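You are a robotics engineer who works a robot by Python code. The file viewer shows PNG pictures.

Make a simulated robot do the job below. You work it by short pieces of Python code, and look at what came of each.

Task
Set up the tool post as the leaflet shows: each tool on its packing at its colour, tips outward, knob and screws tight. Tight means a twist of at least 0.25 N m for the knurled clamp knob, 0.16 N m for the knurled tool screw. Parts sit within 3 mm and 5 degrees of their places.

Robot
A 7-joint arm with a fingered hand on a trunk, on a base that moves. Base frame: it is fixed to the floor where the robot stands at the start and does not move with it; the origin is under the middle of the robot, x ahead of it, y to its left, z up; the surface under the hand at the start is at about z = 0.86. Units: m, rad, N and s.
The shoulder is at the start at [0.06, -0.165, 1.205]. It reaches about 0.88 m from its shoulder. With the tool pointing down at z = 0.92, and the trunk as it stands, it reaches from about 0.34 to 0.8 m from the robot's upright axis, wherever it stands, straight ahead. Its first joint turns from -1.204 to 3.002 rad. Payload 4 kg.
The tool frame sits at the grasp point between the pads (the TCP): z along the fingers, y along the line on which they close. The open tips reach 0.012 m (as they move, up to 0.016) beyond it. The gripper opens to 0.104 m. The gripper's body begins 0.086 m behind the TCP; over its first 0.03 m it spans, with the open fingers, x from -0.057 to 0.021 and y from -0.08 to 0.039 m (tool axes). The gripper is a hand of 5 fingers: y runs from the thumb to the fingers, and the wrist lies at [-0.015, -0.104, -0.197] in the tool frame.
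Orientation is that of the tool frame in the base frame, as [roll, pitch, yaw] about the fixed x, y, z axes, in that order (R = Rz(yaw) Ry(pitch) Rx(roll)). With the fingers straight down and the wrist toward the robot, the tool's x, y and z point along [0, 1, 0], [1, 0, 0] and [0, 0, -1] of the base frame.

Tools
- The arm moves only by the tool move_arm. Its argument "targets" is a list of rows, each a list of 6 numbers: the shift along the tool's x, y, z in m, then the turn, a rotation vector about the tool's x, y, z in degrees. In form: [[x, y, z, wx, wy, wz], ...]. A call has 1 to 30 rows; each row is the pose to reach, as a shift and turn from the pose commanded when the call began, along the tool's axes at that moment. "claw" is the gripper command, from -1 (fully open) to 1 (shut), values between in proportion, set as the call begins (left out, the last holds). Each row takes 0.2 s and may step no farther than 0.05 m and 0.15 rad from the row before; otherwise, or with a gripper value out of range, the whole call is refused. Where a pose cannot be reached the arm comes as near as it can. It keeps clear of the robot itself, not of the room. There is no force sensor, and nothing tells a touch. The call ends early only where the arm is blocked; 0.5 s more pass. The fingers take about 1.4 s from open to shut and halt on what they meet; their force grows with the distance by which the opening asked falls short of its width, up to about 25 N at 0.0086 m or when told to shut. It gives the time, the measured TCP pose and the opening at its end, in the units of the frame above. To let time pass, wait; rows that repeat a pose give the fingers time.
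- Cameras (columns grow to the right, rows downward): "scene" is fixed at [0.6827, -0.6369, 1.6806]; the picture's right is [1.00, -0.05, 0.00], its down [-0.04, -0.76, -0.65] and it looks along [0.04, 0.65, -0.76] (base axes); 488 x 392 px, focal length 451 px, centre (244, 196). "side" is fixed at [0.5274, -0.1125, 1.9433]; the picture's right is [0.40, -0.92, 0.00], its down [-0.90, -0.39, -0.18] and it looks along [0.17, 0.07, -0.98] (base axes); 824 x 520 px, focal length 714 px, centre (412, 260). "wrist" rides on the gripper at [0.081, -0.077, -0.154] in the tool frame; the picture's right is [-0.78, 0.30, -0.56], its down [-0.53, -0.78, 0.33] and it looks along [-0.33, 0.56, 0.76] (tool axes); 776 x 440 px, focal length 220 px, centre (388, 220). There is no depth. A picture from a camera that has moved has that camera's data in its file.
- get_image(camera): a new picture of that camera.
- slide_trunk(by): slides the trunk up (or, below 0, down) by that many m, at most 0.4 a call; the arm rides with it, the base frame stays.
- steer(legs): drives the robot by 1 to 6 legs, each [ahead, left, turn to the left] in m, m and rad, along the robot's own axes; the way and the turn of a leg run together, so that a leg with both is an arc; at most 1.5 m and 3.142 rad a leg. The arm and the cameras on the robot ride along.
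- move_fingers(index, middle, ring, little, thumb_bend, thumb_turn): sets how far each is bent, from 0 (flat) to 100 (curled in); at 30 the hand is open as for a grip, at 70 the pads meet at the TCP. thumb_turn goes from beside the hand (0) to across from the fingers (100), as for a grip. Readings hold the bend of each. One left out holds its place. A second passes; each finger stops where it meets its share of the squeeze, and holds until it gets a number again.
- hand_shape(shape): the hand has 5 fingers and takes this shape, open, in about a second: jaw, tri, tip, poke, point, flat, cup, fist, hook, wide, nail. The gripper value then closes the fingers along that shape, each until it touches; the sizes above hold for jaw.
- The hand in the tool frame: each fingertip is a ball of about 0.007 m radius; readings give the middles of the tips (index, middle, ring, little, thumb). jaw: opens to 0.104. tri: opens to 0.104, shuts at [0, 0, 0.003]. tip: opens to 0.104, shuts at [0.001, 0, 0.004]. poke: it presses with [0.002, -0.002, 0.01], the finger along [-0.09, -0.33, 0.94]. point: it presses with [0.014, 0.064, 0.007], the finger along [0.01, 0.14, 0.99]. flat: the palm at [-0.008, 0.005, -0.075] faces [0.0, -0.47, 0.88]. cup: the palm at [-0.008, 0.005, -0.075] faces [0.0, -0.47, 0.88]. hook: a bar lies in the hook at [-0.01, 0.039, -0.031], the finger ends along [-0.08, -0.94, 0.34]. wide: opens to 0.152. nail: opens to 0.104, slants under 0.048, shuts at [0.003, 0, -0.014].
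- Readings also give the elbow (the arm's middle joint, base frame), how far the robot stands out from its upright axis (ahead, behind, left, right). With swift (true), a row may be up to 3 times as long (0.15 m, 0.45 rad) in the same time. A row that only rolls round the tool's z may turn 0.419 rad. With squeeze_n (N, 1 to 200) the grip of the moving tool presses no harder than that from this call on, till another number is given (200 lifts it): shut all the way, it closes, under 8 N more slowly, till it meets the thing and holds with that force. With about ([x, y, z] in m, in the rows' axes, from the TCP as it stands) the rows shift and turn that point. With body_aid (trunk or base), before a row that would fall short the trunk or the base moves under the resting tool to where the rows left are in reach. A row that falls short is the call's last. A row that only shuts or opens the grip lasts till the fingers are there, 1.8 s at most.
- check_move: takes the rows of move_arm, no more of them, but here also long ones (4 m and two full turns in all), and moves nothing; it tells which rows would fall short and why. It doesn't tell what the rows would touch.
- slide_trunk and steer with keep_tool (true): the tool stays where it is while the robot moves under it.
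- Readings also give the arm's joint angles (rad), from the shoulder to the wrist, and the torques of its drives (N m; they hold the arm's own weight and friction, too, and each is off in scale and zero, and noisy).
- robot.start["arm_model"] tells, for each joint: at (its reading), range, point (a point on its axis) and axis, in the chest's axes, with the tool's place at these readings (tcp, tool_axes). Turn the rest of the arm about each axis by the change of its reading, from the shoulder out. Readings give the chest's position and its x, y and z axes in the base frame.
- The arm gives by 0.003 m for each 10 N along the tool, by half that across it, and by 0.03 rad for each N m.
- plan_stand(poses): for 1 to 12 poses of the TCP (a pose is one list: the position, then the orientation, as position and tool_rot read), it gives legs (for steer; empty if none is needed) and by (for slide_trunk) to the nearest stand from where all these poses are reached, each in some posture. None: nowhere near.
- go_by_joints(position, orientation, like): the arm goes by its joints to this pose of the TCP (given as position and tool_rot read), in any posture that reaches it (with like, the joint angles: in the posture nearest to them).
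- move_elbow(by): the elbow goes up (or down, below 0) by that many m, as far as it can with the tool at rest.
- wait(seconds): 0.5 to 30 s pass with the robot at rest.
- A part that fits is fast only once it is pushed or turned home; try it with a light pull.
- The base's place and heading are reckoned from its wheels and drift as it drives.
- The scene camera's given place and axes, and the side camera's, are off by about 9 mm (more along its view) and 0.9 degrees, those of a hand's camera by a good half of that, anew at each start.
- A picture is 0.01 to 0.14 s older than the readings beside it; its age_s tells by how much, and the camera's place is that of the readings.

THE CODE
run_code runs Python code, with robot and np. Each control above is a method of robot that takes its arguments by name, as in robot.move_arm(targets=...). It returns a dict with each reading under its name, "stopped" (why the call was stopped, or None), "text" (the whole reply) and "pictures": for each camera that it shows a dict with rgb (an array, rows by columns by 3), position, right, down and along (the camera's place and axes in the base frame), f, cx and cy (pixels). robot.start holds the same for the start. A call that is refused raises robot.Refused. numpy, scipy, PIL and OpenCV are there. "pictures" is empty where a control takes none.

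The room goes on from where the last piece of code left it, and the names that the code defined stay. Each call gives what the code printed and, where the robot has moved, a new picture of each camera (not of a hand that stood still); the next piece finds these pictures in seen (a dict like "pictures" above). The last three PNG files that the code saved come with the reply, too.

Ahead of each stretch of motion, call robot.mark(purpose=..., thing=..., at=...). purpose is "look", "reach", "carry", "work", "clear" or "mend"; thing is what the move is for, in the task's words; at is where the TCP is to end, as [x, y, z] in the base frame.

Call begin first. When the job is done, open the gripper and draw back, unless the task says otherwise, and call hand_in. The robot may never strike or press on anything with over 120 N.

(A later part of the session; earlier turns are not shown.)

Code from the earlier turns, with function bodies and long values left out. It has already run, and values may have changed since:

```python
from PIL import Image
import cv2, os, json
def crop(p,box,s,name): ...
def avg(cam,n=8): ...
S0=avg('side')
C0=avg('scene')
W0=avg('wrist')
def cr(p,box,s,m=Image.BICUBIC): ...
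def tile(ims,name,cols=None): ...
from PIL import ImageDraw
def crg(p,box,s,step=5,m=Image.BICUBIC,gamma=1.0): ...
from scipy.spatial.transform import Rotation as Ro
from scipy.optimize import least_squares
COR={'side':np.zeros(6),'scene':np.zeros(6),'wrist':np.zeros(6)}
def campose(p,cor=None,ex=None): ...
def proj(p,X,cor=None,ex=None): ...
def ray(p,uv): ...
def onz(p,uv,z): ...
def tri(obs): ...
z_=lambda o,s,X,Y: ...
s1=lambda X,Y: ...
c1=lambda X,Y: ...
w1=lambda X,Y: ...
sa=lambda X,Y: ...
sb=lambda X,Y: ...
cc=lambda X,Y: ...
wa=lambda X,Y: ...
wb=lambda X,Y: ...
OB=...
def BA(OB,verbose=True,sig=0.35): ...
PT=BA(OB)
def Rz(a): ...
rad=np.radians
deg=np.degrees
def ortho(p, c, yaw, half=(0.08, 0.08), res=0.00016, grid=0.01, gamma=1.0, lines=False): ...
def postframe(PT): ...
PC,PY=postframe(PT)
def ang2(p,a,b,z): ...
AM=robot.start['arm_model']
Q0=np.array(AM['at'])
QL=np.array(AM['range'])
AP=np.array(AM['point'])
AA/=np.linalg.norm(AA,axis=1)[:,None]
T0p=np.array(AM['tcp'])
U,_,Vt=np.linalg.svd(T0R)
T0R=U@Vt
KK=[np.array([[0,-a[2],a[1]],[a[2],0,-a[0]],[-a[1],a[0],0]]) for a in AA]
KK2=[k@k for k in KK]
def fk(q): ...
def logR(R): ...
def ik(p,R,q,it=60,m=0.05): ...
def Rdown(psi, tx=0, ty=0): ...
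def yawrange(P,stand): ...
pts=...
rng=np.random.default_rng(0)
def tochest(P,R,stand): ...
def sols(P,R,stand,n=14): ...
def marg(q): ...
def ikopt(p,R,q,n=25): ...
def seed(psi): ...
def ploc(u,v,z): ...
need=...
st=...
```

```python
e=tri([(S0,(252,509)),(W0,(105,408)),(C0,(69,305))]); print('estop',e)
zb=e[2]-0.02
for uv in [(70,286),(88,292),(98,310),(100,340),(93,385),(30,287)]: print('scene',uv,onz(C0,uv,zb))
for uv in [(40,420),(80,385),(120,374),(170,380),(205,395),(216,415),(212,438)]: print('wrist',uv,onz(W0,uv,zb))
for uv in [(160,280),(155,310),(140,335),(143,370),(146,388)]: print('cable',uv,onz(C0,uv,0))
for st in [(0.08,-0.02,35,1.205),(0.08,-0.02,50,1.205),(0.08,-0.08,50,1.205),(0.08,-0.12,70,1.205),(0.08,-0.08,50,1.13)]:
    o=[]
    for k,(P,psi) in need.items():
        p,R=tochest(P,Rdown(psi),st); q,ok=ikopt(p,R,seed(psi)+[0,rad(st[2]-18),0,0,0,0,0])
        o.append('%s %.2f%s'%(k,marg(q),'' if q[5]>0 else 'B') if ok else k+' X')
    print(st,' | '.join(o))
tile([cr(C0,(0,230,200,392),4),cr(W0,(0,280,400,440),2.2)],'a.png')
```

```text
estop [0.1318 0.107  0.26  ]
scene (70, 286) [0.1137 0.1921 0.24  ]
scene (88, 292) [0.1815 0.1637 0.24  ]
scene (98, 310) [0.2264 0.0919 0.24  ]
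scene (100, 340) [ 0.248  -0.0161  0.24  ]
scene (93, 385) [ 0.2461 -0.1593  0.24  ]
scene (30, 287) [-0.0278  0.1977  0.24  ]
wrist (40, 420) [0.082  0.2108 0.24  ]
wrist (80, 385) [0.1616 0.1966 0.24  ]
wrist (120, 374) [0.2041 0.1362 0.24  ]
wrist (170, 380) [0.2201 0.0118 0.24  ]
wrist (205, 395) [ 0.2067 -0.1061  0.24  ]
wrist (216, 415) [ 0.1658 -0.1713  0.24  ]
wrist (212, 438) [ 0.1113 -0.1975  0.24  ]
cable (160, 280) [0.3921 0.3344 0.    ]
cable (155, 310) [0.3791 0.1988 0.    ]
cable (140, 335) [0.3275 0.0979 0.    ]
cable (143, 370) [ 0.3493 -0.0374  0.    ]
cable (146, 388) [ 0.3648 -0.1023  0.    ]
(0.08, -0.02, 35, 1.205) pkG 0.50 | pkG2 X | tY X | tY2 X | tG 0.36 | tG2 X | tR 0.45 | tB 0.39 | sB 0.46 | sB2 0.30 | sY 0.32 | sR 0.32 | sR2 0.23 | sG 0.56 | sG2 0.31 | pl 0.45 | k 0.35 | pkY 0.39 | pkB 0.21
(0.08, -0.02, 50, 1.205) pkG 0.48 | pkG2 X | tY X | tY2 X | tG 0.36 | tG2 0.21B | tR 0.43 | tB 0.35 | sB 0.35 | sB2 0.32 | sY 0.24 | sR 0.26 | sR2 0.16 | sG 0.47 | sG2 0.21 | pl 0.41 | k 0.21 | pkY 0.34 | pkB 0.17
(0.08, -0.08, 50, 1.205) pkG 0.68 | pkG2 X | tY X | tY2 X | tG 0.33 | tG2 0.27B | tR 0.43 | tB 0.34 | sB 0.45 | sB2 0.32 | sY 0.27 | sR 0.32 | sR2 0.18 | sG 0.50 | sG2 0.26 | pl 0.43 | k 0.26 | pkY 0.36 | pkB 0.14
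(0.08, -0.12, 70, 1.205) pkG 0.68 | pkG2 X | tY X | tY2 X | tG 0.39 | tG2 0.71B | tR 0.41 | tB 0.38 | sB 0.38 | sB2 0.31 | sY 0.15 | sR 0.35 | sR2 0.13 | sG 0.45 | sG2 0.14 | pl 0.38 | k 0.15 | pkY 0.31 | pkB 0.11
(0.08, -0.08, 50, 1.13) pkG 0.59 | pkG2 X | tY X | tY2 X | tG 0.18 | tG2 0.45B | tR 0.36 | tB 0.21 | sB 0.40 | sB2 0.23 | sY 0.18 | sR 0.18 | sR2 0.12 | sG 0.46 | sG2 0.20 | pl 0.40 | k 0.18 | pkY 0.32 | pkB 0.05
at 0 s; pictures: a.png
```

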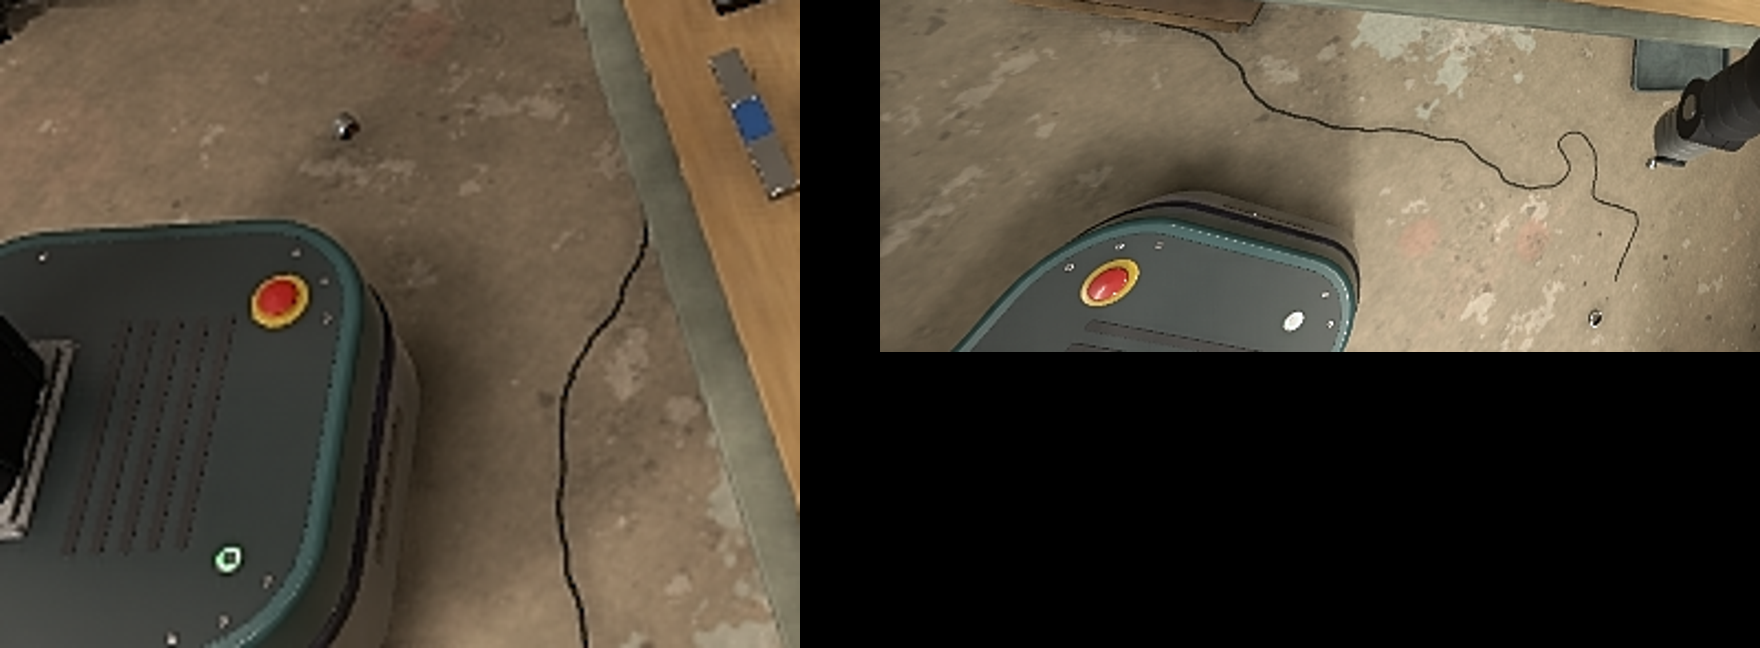

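```python
ST={}
def upd(r,sync=False):
    ST['r']=r; ST['p']=np.array(r['position']); ST['R']=Ro.from_euler('xyz',r['tool_rot']).as_matrix()
    if sync or 'cp' not in ST: ST['cp']=ST['p'].copy(); ST['cR']=ST['R'].copy()
    return r
def psi_of(R): return deg(np.arctan2(R[1,1],R[0,1]))
def show(tag=''):
    r=ST['r']; e=logR(ST['cR'].T@ST['R'])
    print(tag,'t',r['t'],'p',ST['p'],'psi %.1f'%psi_of(ST['R']),'err mm',np.round((ST['p']-ST['cp'])*1000,1),'deg',np.round(deg(e),2),'w',r['width'],'stop',r['stopped'],'q',r['joint angles'])
th=rad(35); M=np.array([[np.sin(th),-(1-np.cos(th))],[1-np.cos(th),np.sin(th)]])/th
a,l=np.linalg.solve(M,[0.08,-0.07])
robot.mark(purpose='reach',thing='yellow packing',at=[0.558,0.14,1.196])
r=upd(robot.steer(legs=[[float(a),float(l),float(th)]]),True); print(r['text'])
r=upd(robot.hand_shape(shape='nail')); print(r['text'])
```

```text
t: 2.5
position: [0.5643, 0.125, 1.1949]
tool_rot: [-3.14, -0.002, 2.154]
width: 0.1036
shape: jaw
bend: [30.0, 30.0, 30.0, 30.0, 30.0, 97.0]
fingertips: [[0.0054, 0.0583, 0.0033], [-0.0112, 0.0584, 0.0033], [-0.0281, 0.0588, -0.001], [-0.0424, 0.0571, -0.0189], [0.0003, -0.0584, 0.0024]]
joint angles: [1.597, 0.716, -0.979, 1.979, -1.944, 1.876, -2.075]
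joint torques: [12.99, 1.23, 7.13, -0.51, -0.21, -0.41, 0.05]
elbow: [0.5591, -0.2016, 1.2225]
trunk travel left (down, up): [-0.7, 0.21]
robot x, y, heading: [0.0797, -0.0717, 0.584]
stands out: [0.589, 0.24, 0.24, 0.455]
chest position: [0.0835, -0.0698, 1.2048]
chest axes: [[0.8352, 0.55, -0.0028], [-0.55, 0.8352, 0.0025], [0.0037, -0.0006, 1.0]]
t: 3.4
position: [0.5639, 0.125, 1.1952]
tool_rot: [-3.14, -0.002, 2.154]
width: 0.0976
shape: nail
bend: [31.0, 92.0, 92.0, 92.0, 30.0, 97.0]
fingertips: [[0.0003, 0.058, 0.0016], [-0.0085, -0.0031, -0.0448], [-0.0251, -0.0072, -0.049], [-0.0371, -0.0083, -0.0562], [0.0003, -0.0584, 0.0024]]
joint angles: [1.599, 0.716, -0.979, 1.979, -1.944, 1.878, -2.073]
joint torques: [13.15, 0.72, 7.49, -1.26, -0.15, -0.46, 0.03]
elbow: [0.5608, -0.2021, 1.2218]
trunk travel left (down, up): [-0.7, 0.21]
robot x, y, heading: [0.0798, -0.0718, 0.584]
stands out: [0.579, 0.24, 0.24, 0.455]
chest position: [0.0834, -0.0699, 1.2048]
chest axes: [[0.835, 0.5503, -0.0025], [-0.5503, 0.835, 0.0024], [0.0035, -0.0006, 1.0]]
at 4 s; pictures: scene, wrist, side
```

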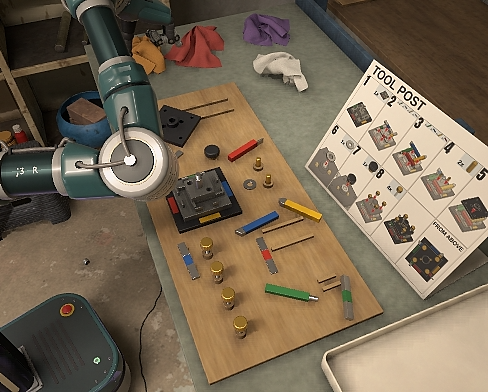

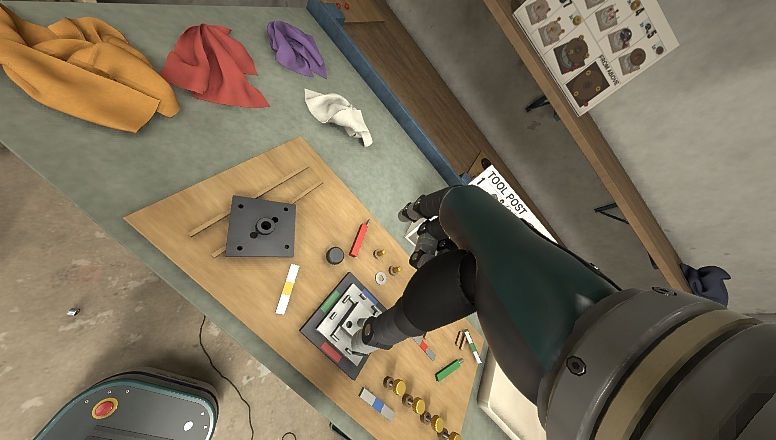

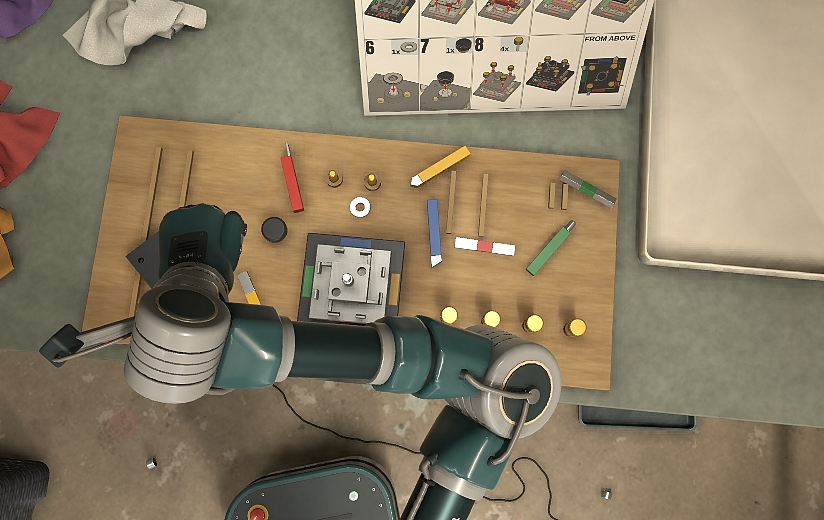

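```python
from scipy.spatial.transform import Slerp
def snap(cam='wrist',n=4):
    p=avg(cam,n); p['name']=cam; p['tp']=ST['p'].copy(); p['tR']=ST['R'].copy(); p['tips']=np.array(ST['r']['fingertips']); return p
def claw_for(w): return float(np.clip(1-2*w/0.104,-1,1))
def mkpath(wps,v=0.04,w=0.13,rnd=0.03,vend=None):
    # wps: list of (p,R); rounded corners, eased ends
    P=[ST['cp']]+[np.array(a,float) for a,b in wps]; Rs=[ST['cR']]+[b for a,b in wps]
    dp=[];dR=[]
    for i in range(len(P)-1):
        rv=logR(Rs[i].T@Rs[i+1]); n=int(max(np.linalg.norm(P[i+1]-P[i])/0.001,np.linalg.norm(rv)/0.004,2))
        for k in range(n): dp.append(P[i]+(P[i+1]-P[i])*k/n); dR.append(Rs[i]@Ro.from_rotvec(rv*k/n).as_matrix())
    dp.append(P[-1]); dR.append(Rs[-1]); dp=np.array(dp); N=len(dp); h=int(rnd/0.001)
    if len(wps)>1 and h>0:
        dp=np.array([dp[i-min(h,i,N-1-i):i+min(h,i,N-1-i)+1].mean(0) for i in range(N)])
    ds=[max(np.linalg.norm(dp[i+1]-dp[i])/v,np.linalg.norm(logR(dR[i].T@dR[i+1]))/w,1e-7) for i in range(N-1)]
    s=np.r_[0,np.cumsum(ds)]; L=s[-1]
    n=int(np.ceil(L))+(1 if L>1.5 else 0); n=max(n,1)
    wt=np.ones(n)
    if n>2: wt[0]=0.6; wt[-1]=0.45
    ss=np.cumsum(wt)/wt.sum()*L; out=[]
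    for x in ss:
        i=min(np.searchsorted(s,x-1e-12),N-1); i=max(i,1); f=np.clip((x-s[i-1])/(s[i]-s[i-1]),0,1)
        out.append((dp[i-1]+(dp[i]-dp[i-1])*f, dR[i-1]@Ro.from_rotvec(f*logR(dR[i-1].T@dR[i])).as_matrix()))
    return out
def torows(poses):
    rows=[]; prev=np.zeros(3)
    for p,R in poses:
        rv=logR(ST['cR'].T@R)
        rows.append([float(x) for x in np.r_[ST['cR'].T@(p-ST['cp']),deg(rv)]])
    return rows
def run(poses,**kw):
    i=0
    while i<len(poses):
        n=0
        while i+n<len(poses) and n<30 and np.linalg.norm(logR(ST['cR'].T@poses[i+n][1]))<3.0: n+=1
        ch=poses[i:i+n]; i+=n
        r=robot.move_arm(targets=torows(ch),**kw)
        ST['cp'],ST['cR']=np.array(ch[-1][0],float),ch[-1][1].copy(); upd(r)
        if r['stopped'] or 'short' in r['text'].lower():
            print('!!',r['stopped'],r['text'][:600]); upd(r,True); return False
    return True
def go(wps,v=0.04,w=0.13,rnd=0.03,**kw): return run(mkpath(wps,v,w,rnd),**kw)
def chk(wps):
    rows=torows([(np.array(a,float),b) for a,b in wps]); print(robot.check_move(targets=rows)['text'])
upd(ST['r'],True)
W1=snap(); S1=snap('side'); C1=snap('scene')
pp=np.array([0.5464,0.1547,0])+0.037*np.array([np.cos(rad(48.1)),np.sin(rad(48.1)),0])
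chk([(pp+[0,0,1.05],Rdown(-20)),(pp+[0,0,0.93],Rdown(-42)),(pp+[0,0,0.885],Rdown(-42))])
robot.mark(purpose='reach',thing='yellow packing',at=list(pp+[0,0,0.885]))
go([(pp+[0,0,1.06],Rdown(-10))],claw=claw_for(0.045)); show(); print(ST['r']['fingertips'],ST['r']['bend'])
W2=snap()
Image.fromarray(W2['rgb']).save('a.png')
go([(pp+[0,0,0.94],Rdown(-42))],claw=claw_for(0.028)); show(); print(ST['r']['text'])
W3=snap()
```

```text
every row is in reach
fingertips at the last pose, as now bent (base frame): [[0.613, 0.144, 0.883], [0.561, 0.179, 0.932], [0.548, 0.169, 0.94], [0.54, 0.162, 0.946], [0.525, 0.223, 0.883]]
 t 12.9 p [0.569  0.1839 1.0584] psi -10.1 err mm [-2.1  1.7 -1.6] deg [ 0.03 -0.23  0.13] w 0.0447 stop None q [1.747, 0.471, -1.625, 1.817, -1.986, 1.873, -1.127]
[[0.0014, 0.0306, -0.0143], [-0.0086, -0.0046, -0.0474], [-0.0246, -0.0069, -0.0547], [-0.0368, -0.008, -0.0624], [0.0013, -0.0303, -0.0153]] [61.0, 93.0, 95.0, 96.0, 40.0, 100.0]
 t 14.4 p [0.5708 0.1828 0.9414] psi -42.0 err mm [-0.3  0.6  1.4] deg [ 0.15 -0.17  0.04] w 0.0281 stop None q [1.712, 0.278, -1.948, 1.578, -1.773, 1.785, -0.555]
t: 14.4
position: [0.5708, 0.1828, 0.9414]
tool_rot: [-3.139, 0.003, 0.837]
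width: 0.0281
shape: nail
bend: [71.0, 93.0, 95.0, 96.0, 50.0, 100.0]
fingertips: [[0.002, 0.0207, -0.0136], [-0.0086, -0.0046, -0.0474], [-0.0246, -0.0069, -0.0547], [-0.0362, -0.0076, -0.0614], [0.0022, -0.0221, -0.0144]]
joint angles: [1.712, 0.278, -1.948, 1.578, -1.773, 1.785, -0.555]
joint torques: [15.95, 0.92, 7.58, -0.9, -0.01, 0.47, -0.02]
elbow: [0.5372, -0.0578, 1.2388]
joints allow a turn about the tool's z of: [3.84, -2.094]
trunk travel left (down, up): [-0.7, 0.21]
robot x, y, heading: [0.0798, -0.0718, 0.584]
stands out: [0.582, 0.24, 0.24, 0.314]
chest position: [0.0849, -0.0699, 1.2029]
chest axes: [[0.835, 0.5503, -0.0032], [-0.5503, 0.835, 0.0014], [0.0034, 0.0006, 1.0]]
at 14 s; pictures: scene, wrist, side, a.png
```

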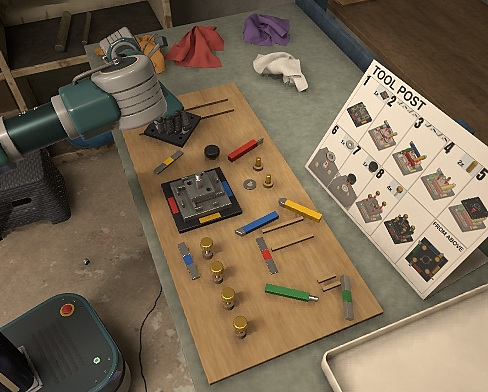

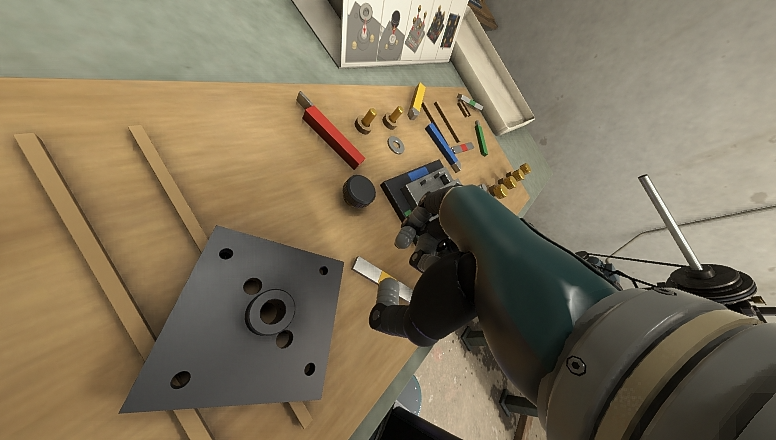

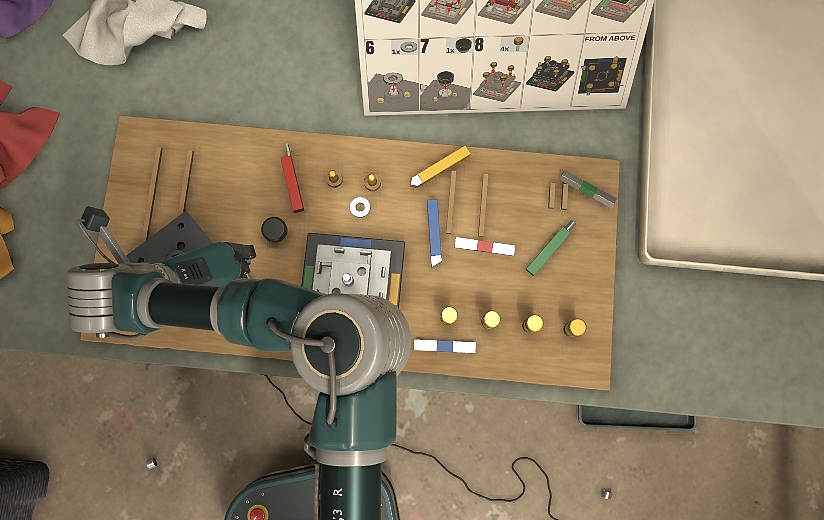

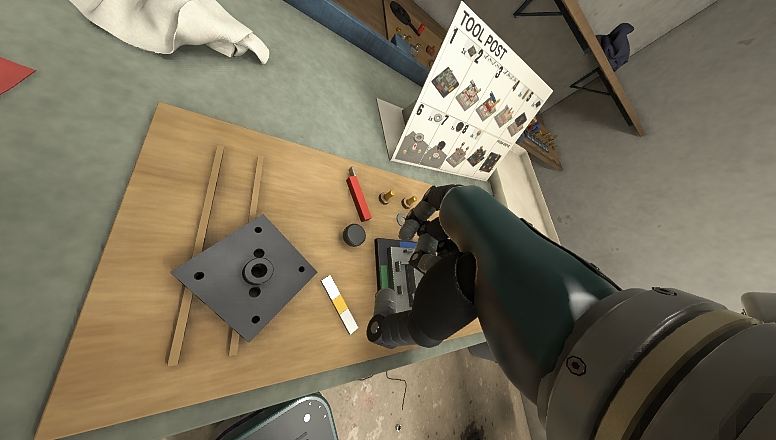

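```python
def patches(p,pts,h=9,s=9,cols=10,gamma=0.8):
    ims=[]
    for n,X in pts.items():
        t,R=campose(p)
        if (X-t)@R[:,2]<0.02: continue
        u,v=proj(p,X); H,W=p['rgb'].shape[:2]
        if not(3<u<W-3 and 3<v<H-3): continue
        M=np.array([[1/s,0,u-0.5-h+0.5/s],[0,1/s,v-0.5-h+0.5/s]])
        a=cv2.warpAffine(p['rgb'],M,(2*h*s,2*h*s),flags=cv2.INTER_CUBIC|cv2.WARP_INVERSE_MAP)
        im=Image.fromarray((255*(a/255.)**gamma).astype(np.uint8)); d=ImageDraw.Draw(im); c=h*s
        d.line([(c-5,c),(c+5,c)],fill=(255,0,255)); d.line([(c,c-5),(c,c+5)],fill=(255,0,255)); d.text((2,2),n,fill=(0,255,255)); d.rectangle([0,0,2*c-1,2*c-1],outline=(0,0,0))
        ims.append(im)
    return ims
g=robot.get_image(camera='wrist'); print(g['text']); print(W3['position'],g['pictures']['wrist']['position'])
tile(patches(W1,PT),'a.png',8); tile(patches(W2,PT),'b.png',8); tile(patches(W3,PT),'c.png',8)
```

```text
taken
[0.5669 0.2953 1.0939] [0.5669 0.2953 1.0939]
at 14 s; pictures: a.png, b.png, c.png
```

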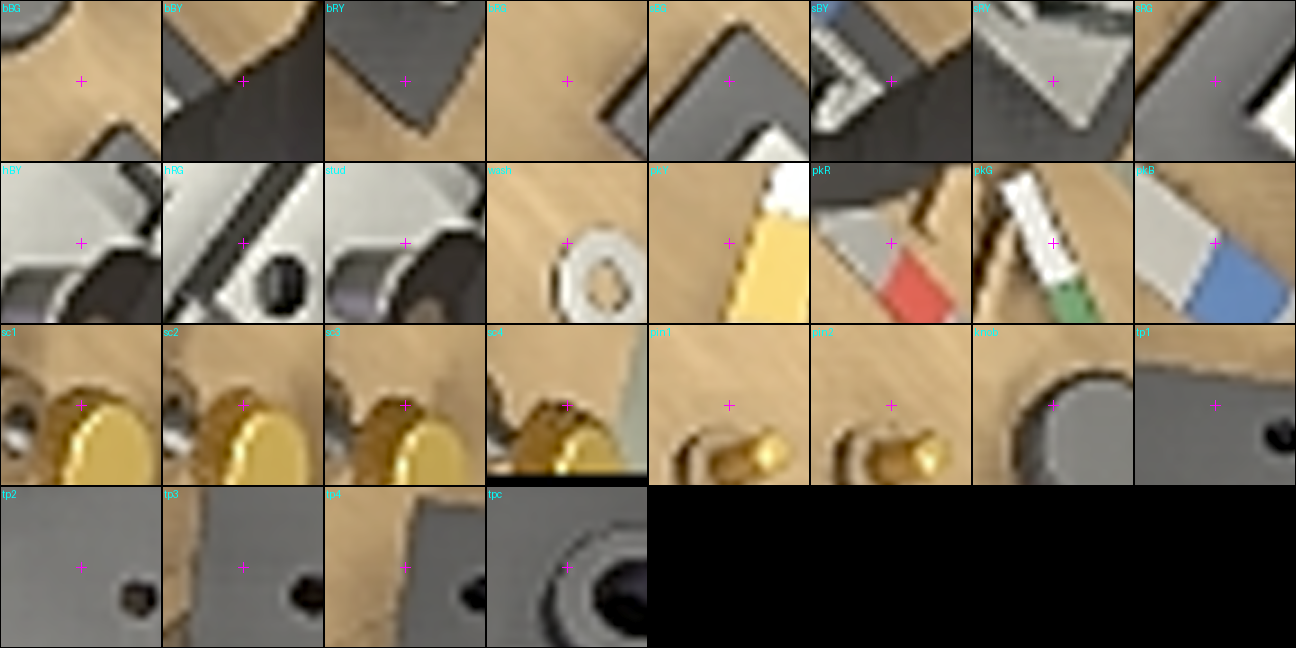

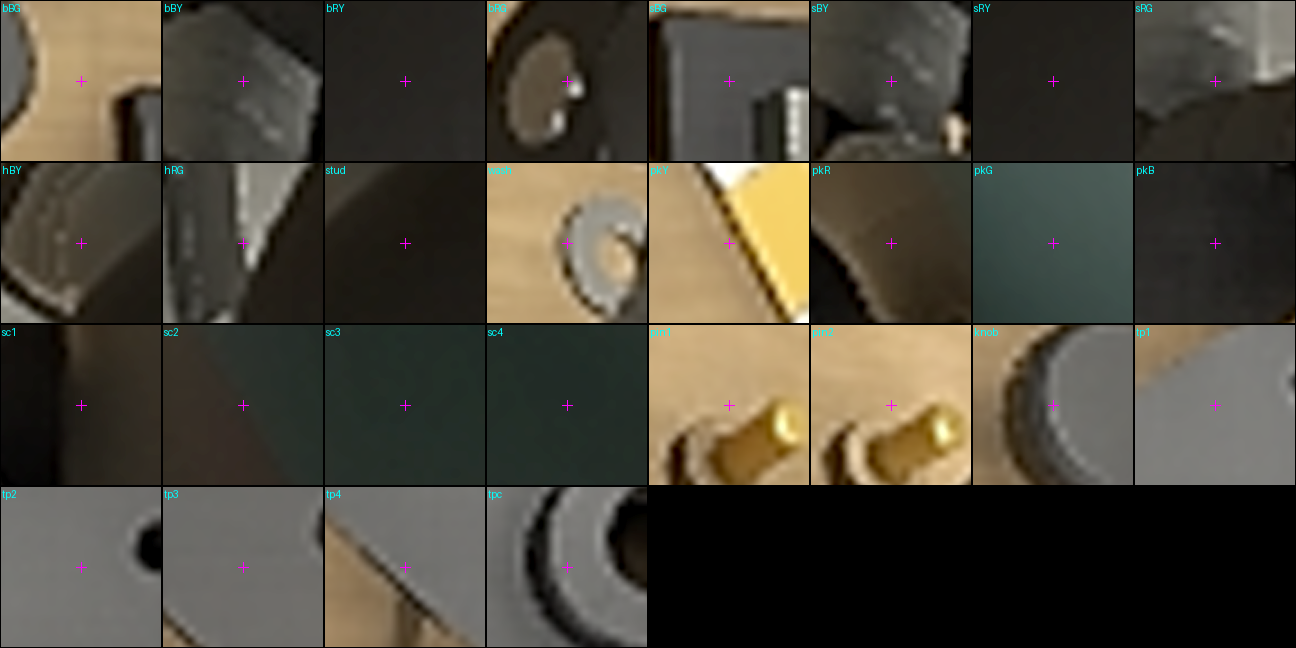

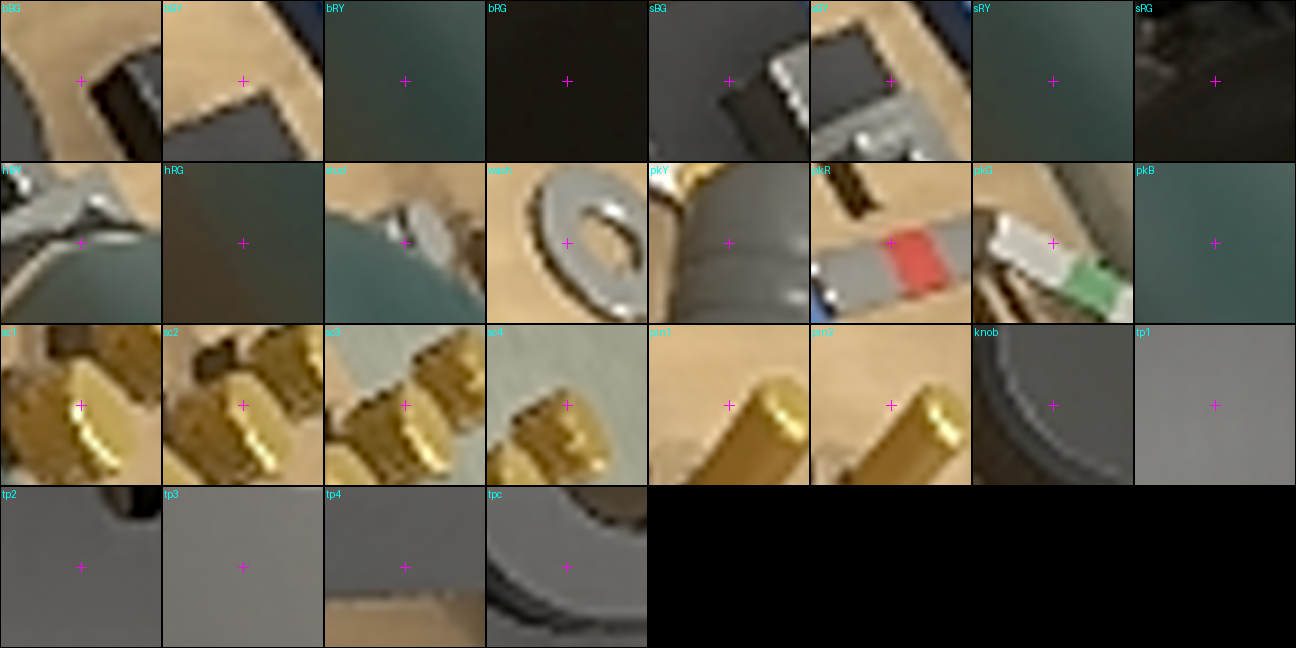

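```python
DR=np.zeros(6)   # old frame -> present reckoned frame
W0['old']=True
def campose(p,cor=None,ex=None,dr=None):
    c=(cor or COR)[p['name']]
    if '_R' not in p:
        R=np.array([p['right'],p['down'],p['along']]).T; U,_,Vt=np.linalg.svd(R); p['_R']=U@Vt
    R=p['_R']
    t=np.array(p['position'])+R@c[:3]; R=R@Ro.from_rotvec(c[3:]).as_matrix()
    if ex is None: ex=p.get('ex')
    if ex is not None:
        t=t+R@ex[:3]; R=R@Ro.from_rotvec(ex[3:]).as_matrix()
    if p['name']!='wrist' or p.get('old'):
        d=DR if dr is None else dr; Rd=Ro.from_rotvec(d[3:]).as_matrix(); t=Rd@t+d[:3]; R=Rd@R
    return t,R
def pj(p,t,R,X):
    Y=(np.asarray(X,float)-t)@R
    return np.stack([p['cx']+p['f']*Y[...,0]/Y[...,2],p['cy']+p['f']*Y[...,1]/Y[...,2]],-1)
def addobs(p,offs,s=9,c=81):
    for n,(X,Y) in offs.items():
        uv=proj(p,PT[n])+np.array([(X%(2*c))-c,(Y%(2*c))-c])/s
        OB[n]=[o for o in OB.get(n,[]) if o[0] is not p]+[(p,uv)]
def BA(verbose=True,sig=0.35,exs=(0.0003,0.001)):
    global DR
    names=list(OB); X0=np.array([PT[n] if n in PT else tri(OB[n]) for n in names])
    views=[]
    for n in names:
        for p,uv in OB[n]:
            if not any(p is v for v in views): views.append(p)
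    wv=[v for v in views if v['name']=='wrist']
    idx=[[i for i,n in enumerate(names) for p,uv in OB[n] if p is v] for v in views]
    uvs=[np.array([uv for n in names for p,uv in OB[n] if p is v]) for v in views]
    cams=['side','scene','wrist']
    sg={'side':[.005,.005,.009,.009,.009,.009],'scene':[.005,.005,.009,.009,.009,.009],'wrist':[.003,.003,.005,.005,.005,.005]}
    nw=len(wv); o=24+6*nw
    def f(x):
        cor={c:x[6*i:6*i+6] for i,c in enumerate(cams)}; dr=x[18:24]; ex=x[24:o].reshape(-1,6); X=x[o:].reshape(-1,3); r=[]; k=0
        for v,ii,uv in zip(views,idx,uvs):
            e=None
            if v['name']=='wrist': e=ex[k]; k+=1
            t,R=campose(v,cor,e,dr); r.append(((pj(v,t,R,X[ii])-uv)/sig).ravel())
        for c in cams: r.append(cor[c]/sg[c])
        r.append(dr/[.02,.02,.0003,.0005,.0005,.05]); r.append((ex/np.repeat(exs,3)).ravel())
        return np.concatenate(r)
    x0=np.concatenate([COR[c] for c in cams]+[DR]+[v.get('ex',np.zeros(6)) for v in wv]+[X0.ravel()])
    s=least_squares(f,x0,loss='soft_l1',f_scale=2,x_scale=0.001)
    for i,c in enumerate(cams): COR[c]=s.x[6*i:6*i+6].copy()
    DR=s.x[18:24].copy()
    for k,v in enumerate(wv): v['ex']=s.x[24+6*k:30+6*k].copy()
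    PT.update(dict(zip(names,s.x[o:].reshape(-1,3))))
    cov=np.linalg.inv(s.jac.T@s.jac); sd=np.sqrt(np.diag(cov))
    print('wrist',COR['wrist']*1000,'+-',sd[12:18]*1000); print('DR',DR*1000)
    for v in wv: print(' ex',v['ex']*1000)
    if verbose:
        for n in names: print(n,PT[n],np.round(sd[o+3*names.index(n):][:3]*1000,1),[round(float(np.linalg.norm(proj(p,PT[n])-uv)),1) for p,uv in OB[n]])
addobs(W1,{'bRY':(427,135),'sRY':(1082,130),'hRG':(281,286),'wash':(606,284),'pkR':(918,292),'pkB':(1238,292),'pin1':(769,455),'pin2':(929,455),'tp1':(1284,437),'tp2':(139,598),'tp3':(309,595),'sc1':(107,456),'sc2':(270,460)})
addobs(W2,{'wash':(612,255),'pin1':(787,420),'pin2':(945,424),'tp2':(158,547)})
addobs(W3,{'bBY':(268,92),'wash':(607,238),'pkR':(917,260),'pin1':(779,407),'pin2':(940,413),'stud':(428,235)})
BA(False)
tile(patches(W1,PT),'a.png',8); tile(patches(W2,{k:PT[k] for k in ['bBG','sBG','wash','pkY','pin1','pin2','knob','tp1','tp2','tp3','tp4','tpc']},h=14,s=7),'b.png',6); tile(patches(W3,{k:PT[k] for k in ['bBG','sBG','bBY','wash','pkR','pkG','pin1','pin2','knob','tp1','tp2','tp3','tp4','tpc']},h=20,s=5),'c.png',7)
```

```text
wrist [-0.4787 -6.3508  1.1774  2.5386 -1.3584 -3.3222] +- [2.0963 1.7949 2.7713 3.2334 2.6816 3.5234]
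DR [  0.3195   1.9326  -0.0132   0.044    0.0467 -22.8982]
 ex [-0.0167 -0.0131  0.      0.0785 -0.1222 -0.0896]
 ex [ 0.1122 -0.0669  0.0055  0.3777  0.3237  0.0629]
 ex [ 0.0567 -0.0254 -0.0014 -0.0404  0.5023  0.0021]
 ex [-0.1601  0.0617  0.0002 -0.3146 -0.7948 -0.1017]
at 14 s; pictures: a.png, b.png, c.png
```

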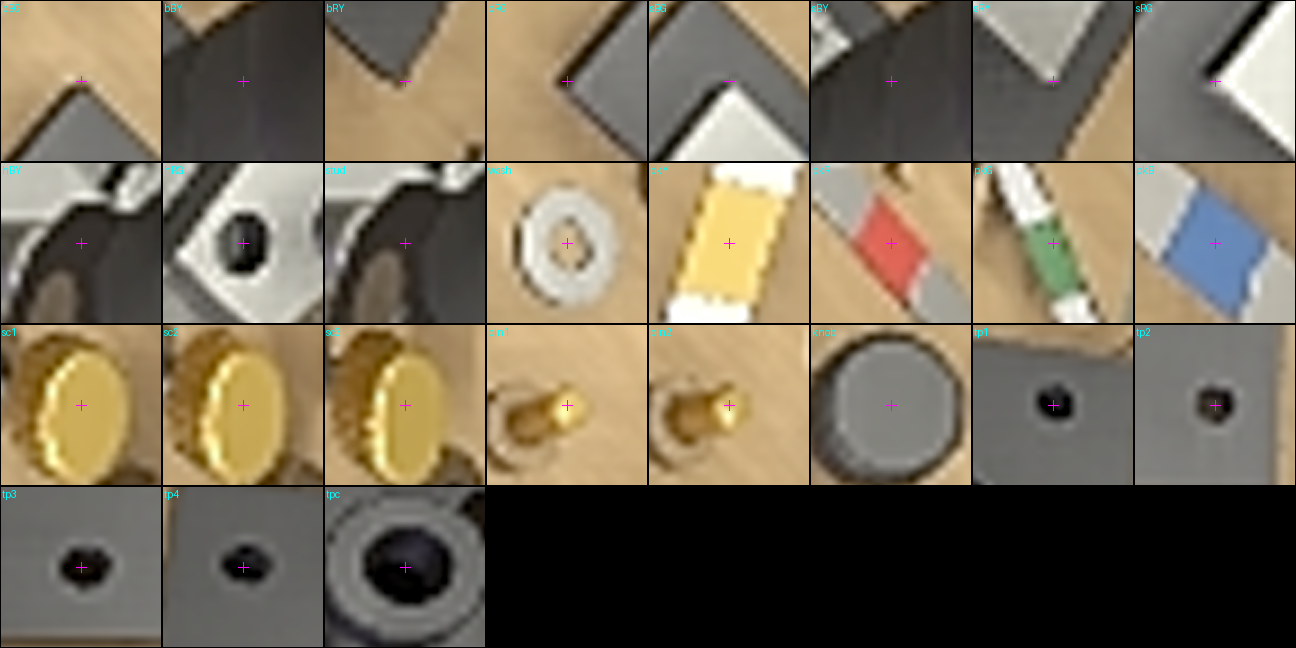

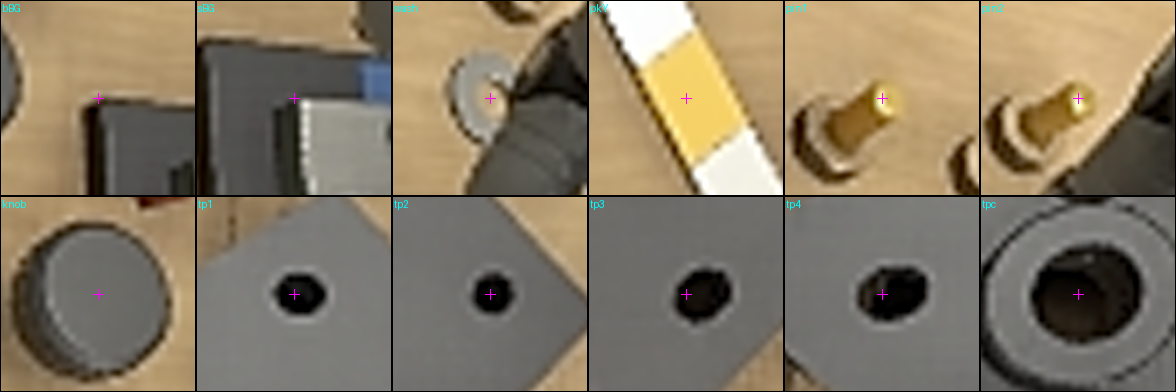

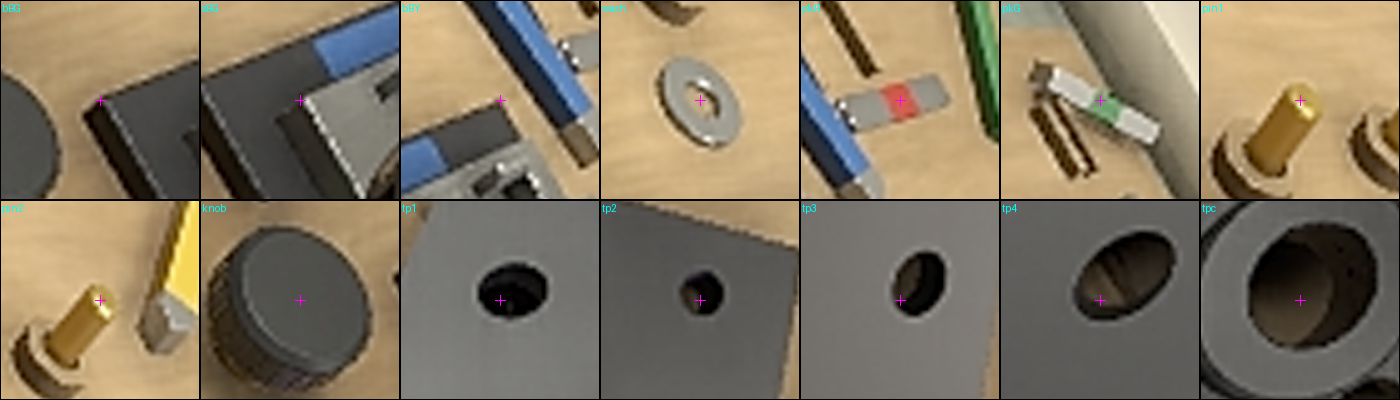

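```python
addobs(W1,{'bBG':(82,84),'bRY':(402,85),'bRG':(565,84),'sBG':(733,82),'sRY':(1052,81),'sRG':(1212,81),'hRG':(243,243),'wash':(568,243),'pkY':(731,243),'pkR':(891,244),'pkG':(1053,250),'pkB':(1214,251),'sc1':(85,414),'sc2':(246,414),'sc3':(410,414),'knob':(895,402),'tp1':(1055,404),'tp2':(1215,404),'tp3':(86,567),'tp4':(246,564),'tpc':(408,565)})
addobs(W2,{'bBG':(100,100),'sBG':(297,99),'pkY':(696,96),'pin1':(884,100),'pin2':(1079,98),'knob':(108,292),'tp1':(300,294),'tp2':(493,293),'tp3':(703,295),'tp4':(892,293),'tpc':(1086,292)},7,98)
addobs(W3,{'bBG':(100,99),'sBG':(301,96),'bBY':(500,101),'wash':(703,100),'pkR':(900,101),'pkG':(1106,108),'pin1':(1303,101),'pin2':(101,299),'knob':(305,293),'tp1':(512,291),'tp2':(702,293),'tp3':(918,284),'tp4':(1124,275),'tpc':(1313,285)},5,100)
BA()
PC,PY=postframe(PT); print(PC,deg(PY))
def draw(p,box,s,pts=[],lines=[],circ=[],gamma=0.8):
    q=dict(p); q['rgb']=(255*(np.asarray(p['rgb'])/255.)**gamma).astype(np.uint8)
    im=cr(q,box,s); d=ImageDraw.Draw(im); f=lambda X:tuple((proj(p,X)-box[:2])*s)
    for X in pts:
        x,y=f(X); d.line([(x-4,y),(x+4,y)],fill=(255,0,255)); d.line([(x,y-4),(x,y+4)],fill=(255,0,255))
    for L in lines: d.line([f(X) for X in L],fill=(0,255,255))
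    for X,r in circ:
        t,R=campose(p); v=(X-t)/np.linalg.norm(X-t); a=np.cross(v,[0.3,0.5,0.8]); a/=np.linalg.norm(a); b=np.cross(v,a)
        d.line([f(X+r*(a*np.cos(k)+b*np.sin(k))) for k in np.linspace(0,2*np.pi,30)],fill=(0,255,0))
    return im
def tipsw(p): return p['tp']+p['tips']@p['tR'].T
draw(W3,(330,180,490,360),6,circ=[(X,0.007) for X in tipsw(W3)],pts=[W3['tp']],gamma=0.55).save('a.png')
C3=snap('scene'); S3=snap('side')
tile([draw(C3,(130,90,230,190),8,circ=[(X,0.007) for X in tipsw(W3)],gamma=0.55),draw(S3,(190,210,290,310),8,circ=[(X,0.007) for X in tipsw(W3)],gamma=0.55)],'b.png')
```

```text
wrist [-0.8786 -4.3448  0.6223  3.2113 -1.2632 -3.5649] +- [2.0622 1.4171 2.7222 2.8975 2.5294 3.2633]
DR [  0.5217   1.6417   0.0755   0.0217  -0.0929 -25.6028]
 ex [ 0.0286 -0.0484 -0.063   0.1356 -0.0355 -0.0995]
 ex [ 0.0027  0.0942  0.0435 -0.1364  0.2154 -0.3353]
 ex [-0.2348 -0.1035  0.0649  0.0616 -0.5324  0.787 ]
 ex [ 0.1873  0.022  -0.043   0.0617  0.2887 -0.4474]
bBG [0.6783 0.1092 0.8817] [0.8 0.9 3.7] [0.2, 0.2, 0.2, 0.3, 0.2, 0.2]
bBY [ 0.7211 -0.0326  0.8824] [1.1 1.1 3.8] [0.2, 0.4, 0.2, 0.2]
bRY [ 0.5799 -0.0755  0.8831] [1.3 1.  3.8] [0.5, 0.2, 0.1, 0.4]
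bRG [0.5368 0.0665 0.8816] [0.9 0.9 3.8] [0.4, 0.4, 0.2, 0.2]
sBG [0.6663 0.0859 0.8956] [0.8 0.9 3.7] [0.2, 0.1, 0.2, 0.3, 0.2, 0.3]
sBY [ 0.6981 -0.0207  0.8969] [1.2 1.1 3.9] [0.3, 0.3, 0.3]
sRY [ 0.592  -0.0527  0.896 ] [1.2 1.  3.8] [0.1, 0.1, 0.3, 0.1]
sRG [0.5594 0.0535 0.8954] [0.9 0.9 3.8] [0.1, 0.1, 0.3, 0.2]
hBY [0.6496 0.0051 0.9205] [1.  1.  3.8] [0.2, 0.2, 0.2]
hRG [0.6075 0.0278 0.9206] [0.9 0.9 3.7] [0.1, 0.0, 0.0, 0.1]
stud [0.6287 0.0163 0.9607] [0.9 0.9 3.6] [0.3, 0.3, 0.5, 0.1]
wash [0.7474 0.0528 0.8738] [1.  1.  3.7] [0.2, 0.4, 0.1, 0.5, 0.2, 0.2]
pkY [0.5527 0.1452 0.8768] [0.8 0.8 3.7] [0.1, 0.3, 0.2, 0.1, 0.3]
pkR [ 0.7622 -0.1489  0.8741] [1.5 1.3 3.9] [0.1, 0.2, 0.2, 0.3, 0.1]
pkG [ 0.9042 -0.2639  0.8821] [2.1 1.9 4.1] [0.4, 0.4, 0.4, 0.2, 1.2]
pkB [ 0.5971 -0.1484  0.8777] [1.5 1.2 3.8] [0.1, 0.1, 0.0]
sc1 [ 0.6385 -0.1369  0.9202] [1.4 1.1 3.8] [0.2, 0.2, 0.1, 0.2]
sc2 [ 0.6561 -0.1958  0.9206] [1.6 1.3 3.8] [0.0, 0.1, 0.3, 0.2]
sc3 [ 0.6743 -0.2551  0.9201] [1.9 1.4 3.8] [0.2, 0.1, 0.6, 0.3]
sc4 [ 0.6919 -0.3141  0.9199] [2.1 1.6 4. ] [0.2, 0.2, 0.3]
pin1 [0.7735 0.1074 0.9032] [0.9 1.1 3.7] [0.1, 0.1, 0.3, 0.6, 0.0, 0.1]
pin2 [0.791  0.0501 0.903 ] [1.  1.2 3.7] [0.1, 0.4, 0.2, 0.4, 0.1, 0.3]
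knob [0.6623 0.1568 0.8973] [0.8 0.8 3.6] [0.5, 0.3, 0.4, 0.3, 0.6, 0.3]
tp1 [0.615  0.2904 0.8911] [0.9 0.8 3.7] [0.1, 0.1, 0.1, 0.1, 0.1, 0.1]
tp2 [0.5841 0.2188 0.8854] [0.7 0.8 3.6] [0.1, 0.2, 0.0, 0.0, 0.1, 0.1]
tp3 [0.5122 0.2497 0.8896] [0.8 0.8 3.6] [0.3, 0.1, 0.1, 0.3, 0.2]
tp4 [0.5434 0.3212 0.8952] [1.  0.9 3.7] [0.2, 0.2, 0.0, 0.2, 0.3, 0.2]
tpc [0.5639 0.2689 0.9041] [0.8 0.8 3.6] [0.2, 0.1, 0.2, 0.1, 0.1, 0.1]
[0.629  0.0165 0.896 ] 16.835079089985275
at 14 s; pictures: a.png, b.png
```

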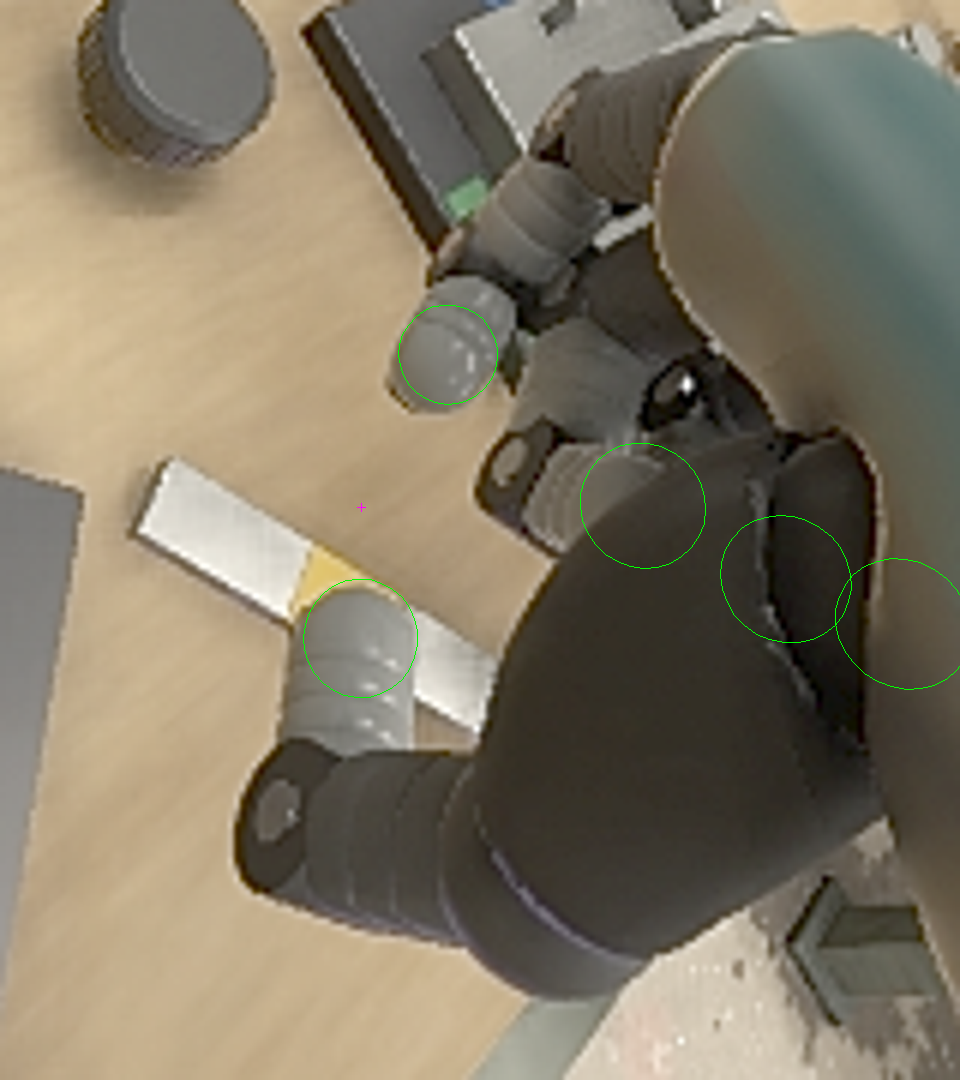

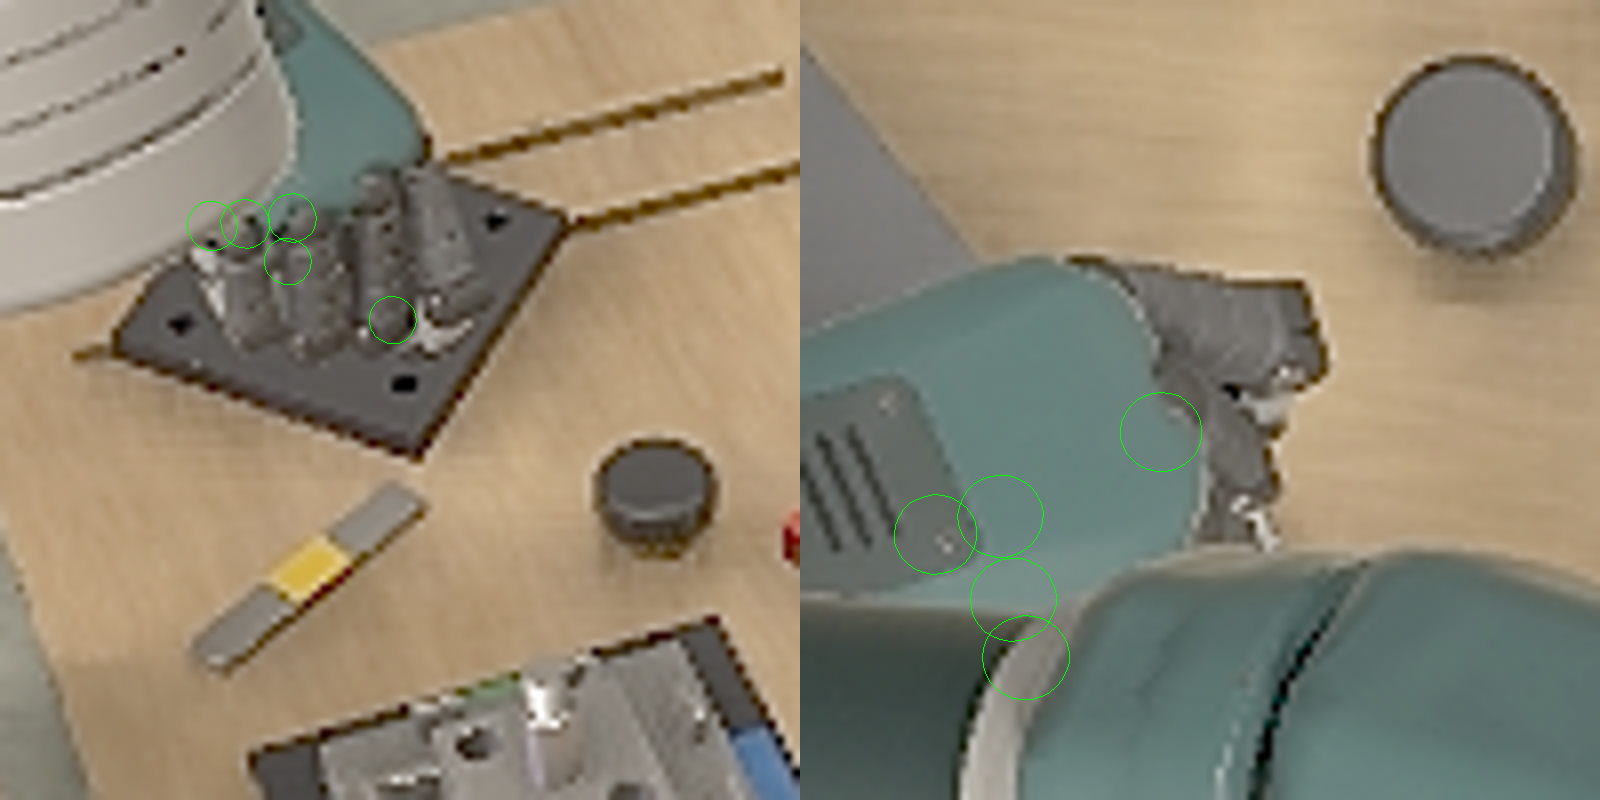

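```python
def ontool(p,uv,x,axis=0):
    t,d=ray(p,uv); t=p['tR'].T@(t-p['tp']); d=d@p['tR']; return t+d*(x-t[axis])/d[axis]
f6=lambda X,Y:(330+X/6,180+Y/6)
for n,uv,x in [('thumbIP',f6(278,810),0.011),('thumbIP outer',f6(235,850),0.006),('thumb outer2',f6(270,895),0.004),('idxDIP',f6(450,250),0.012),('idxPIP',f6(560,115),0.016),('idxnail',f6(397,400),0.006),('midDIP',f6(508,463),-0.001)]:
    print(n,ontool(W3,uv,x))
# top plate plane
Q=np.array([PT[k] for k in ['tp1','tp2','tp3','tp4']]); qc=Q.mean(0); nn=np.linalg.svd(Q-qc)[2][2]; nn*=np.sign(nn[2]); print('plate',qc,nn,deg(np.arccos(nn[2])))
def onplane(p,uv,c,n):
    t,d=ray(p,uv); return t+d*(((c-t)@n)/(d@n))[...,None]
cor=[onplane(W3,np.array(uv),qc,nn) for uv in [(343.7,262),(321,399.5),(119.5,413),(216.5,225.5)]]
print(np.array(cor))
A=onz(W3,f6(170,458),0.8765);B=onz(W3,f6(132,528),0.8765); print(A,B,np.linalg.norm(A-B))
ax=(A+B)/2-PT['pkY']; print(np.linalg.norm(ax),deg(np.arctan2(ax[1],ax[0])))
ims=[ortho(p,PT['pkY']+0.02*ax/np.linalg.norm(ax),rad(46.6),(0.075,0.05),0.0002) for p in (W2,W3,S0,W1)]
tile(ims,'a.png',2)
```

```text
thumbIP [ 0.011  -0.0465 -0.0238]
thumbIP outer [ 0.006  -0.0489 -0.0082]
thumb outer2 [ 0.004  -0.0528 -0.0154]
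idxDIP [ 0.012   0.0289 -0.0228]
idxPIP [ 0.016   0.0382 -0.0464]
idxnail [ 0.006   0.0114 -0.0109]
midDIP [-0.001   0.0007 -0.0305]
plate [0.5637 0.27   0.8903] [ 0.0204 -0.0878  0.9959] 5.169249572998645
[[0.5872 0.1959 0.8833]
 [0.4885 0.2462 0.8898]
 [0.5401 0.3443 0.8974]
 [0.6382 0.2935 0.8909]]
[0.5897 0.1741 0.8765] [0.5793 0.1852 0.8765] 0.015237698056342033
0.04688974385603374 47.23292153306351
at 14 s; pictures: a.png
```

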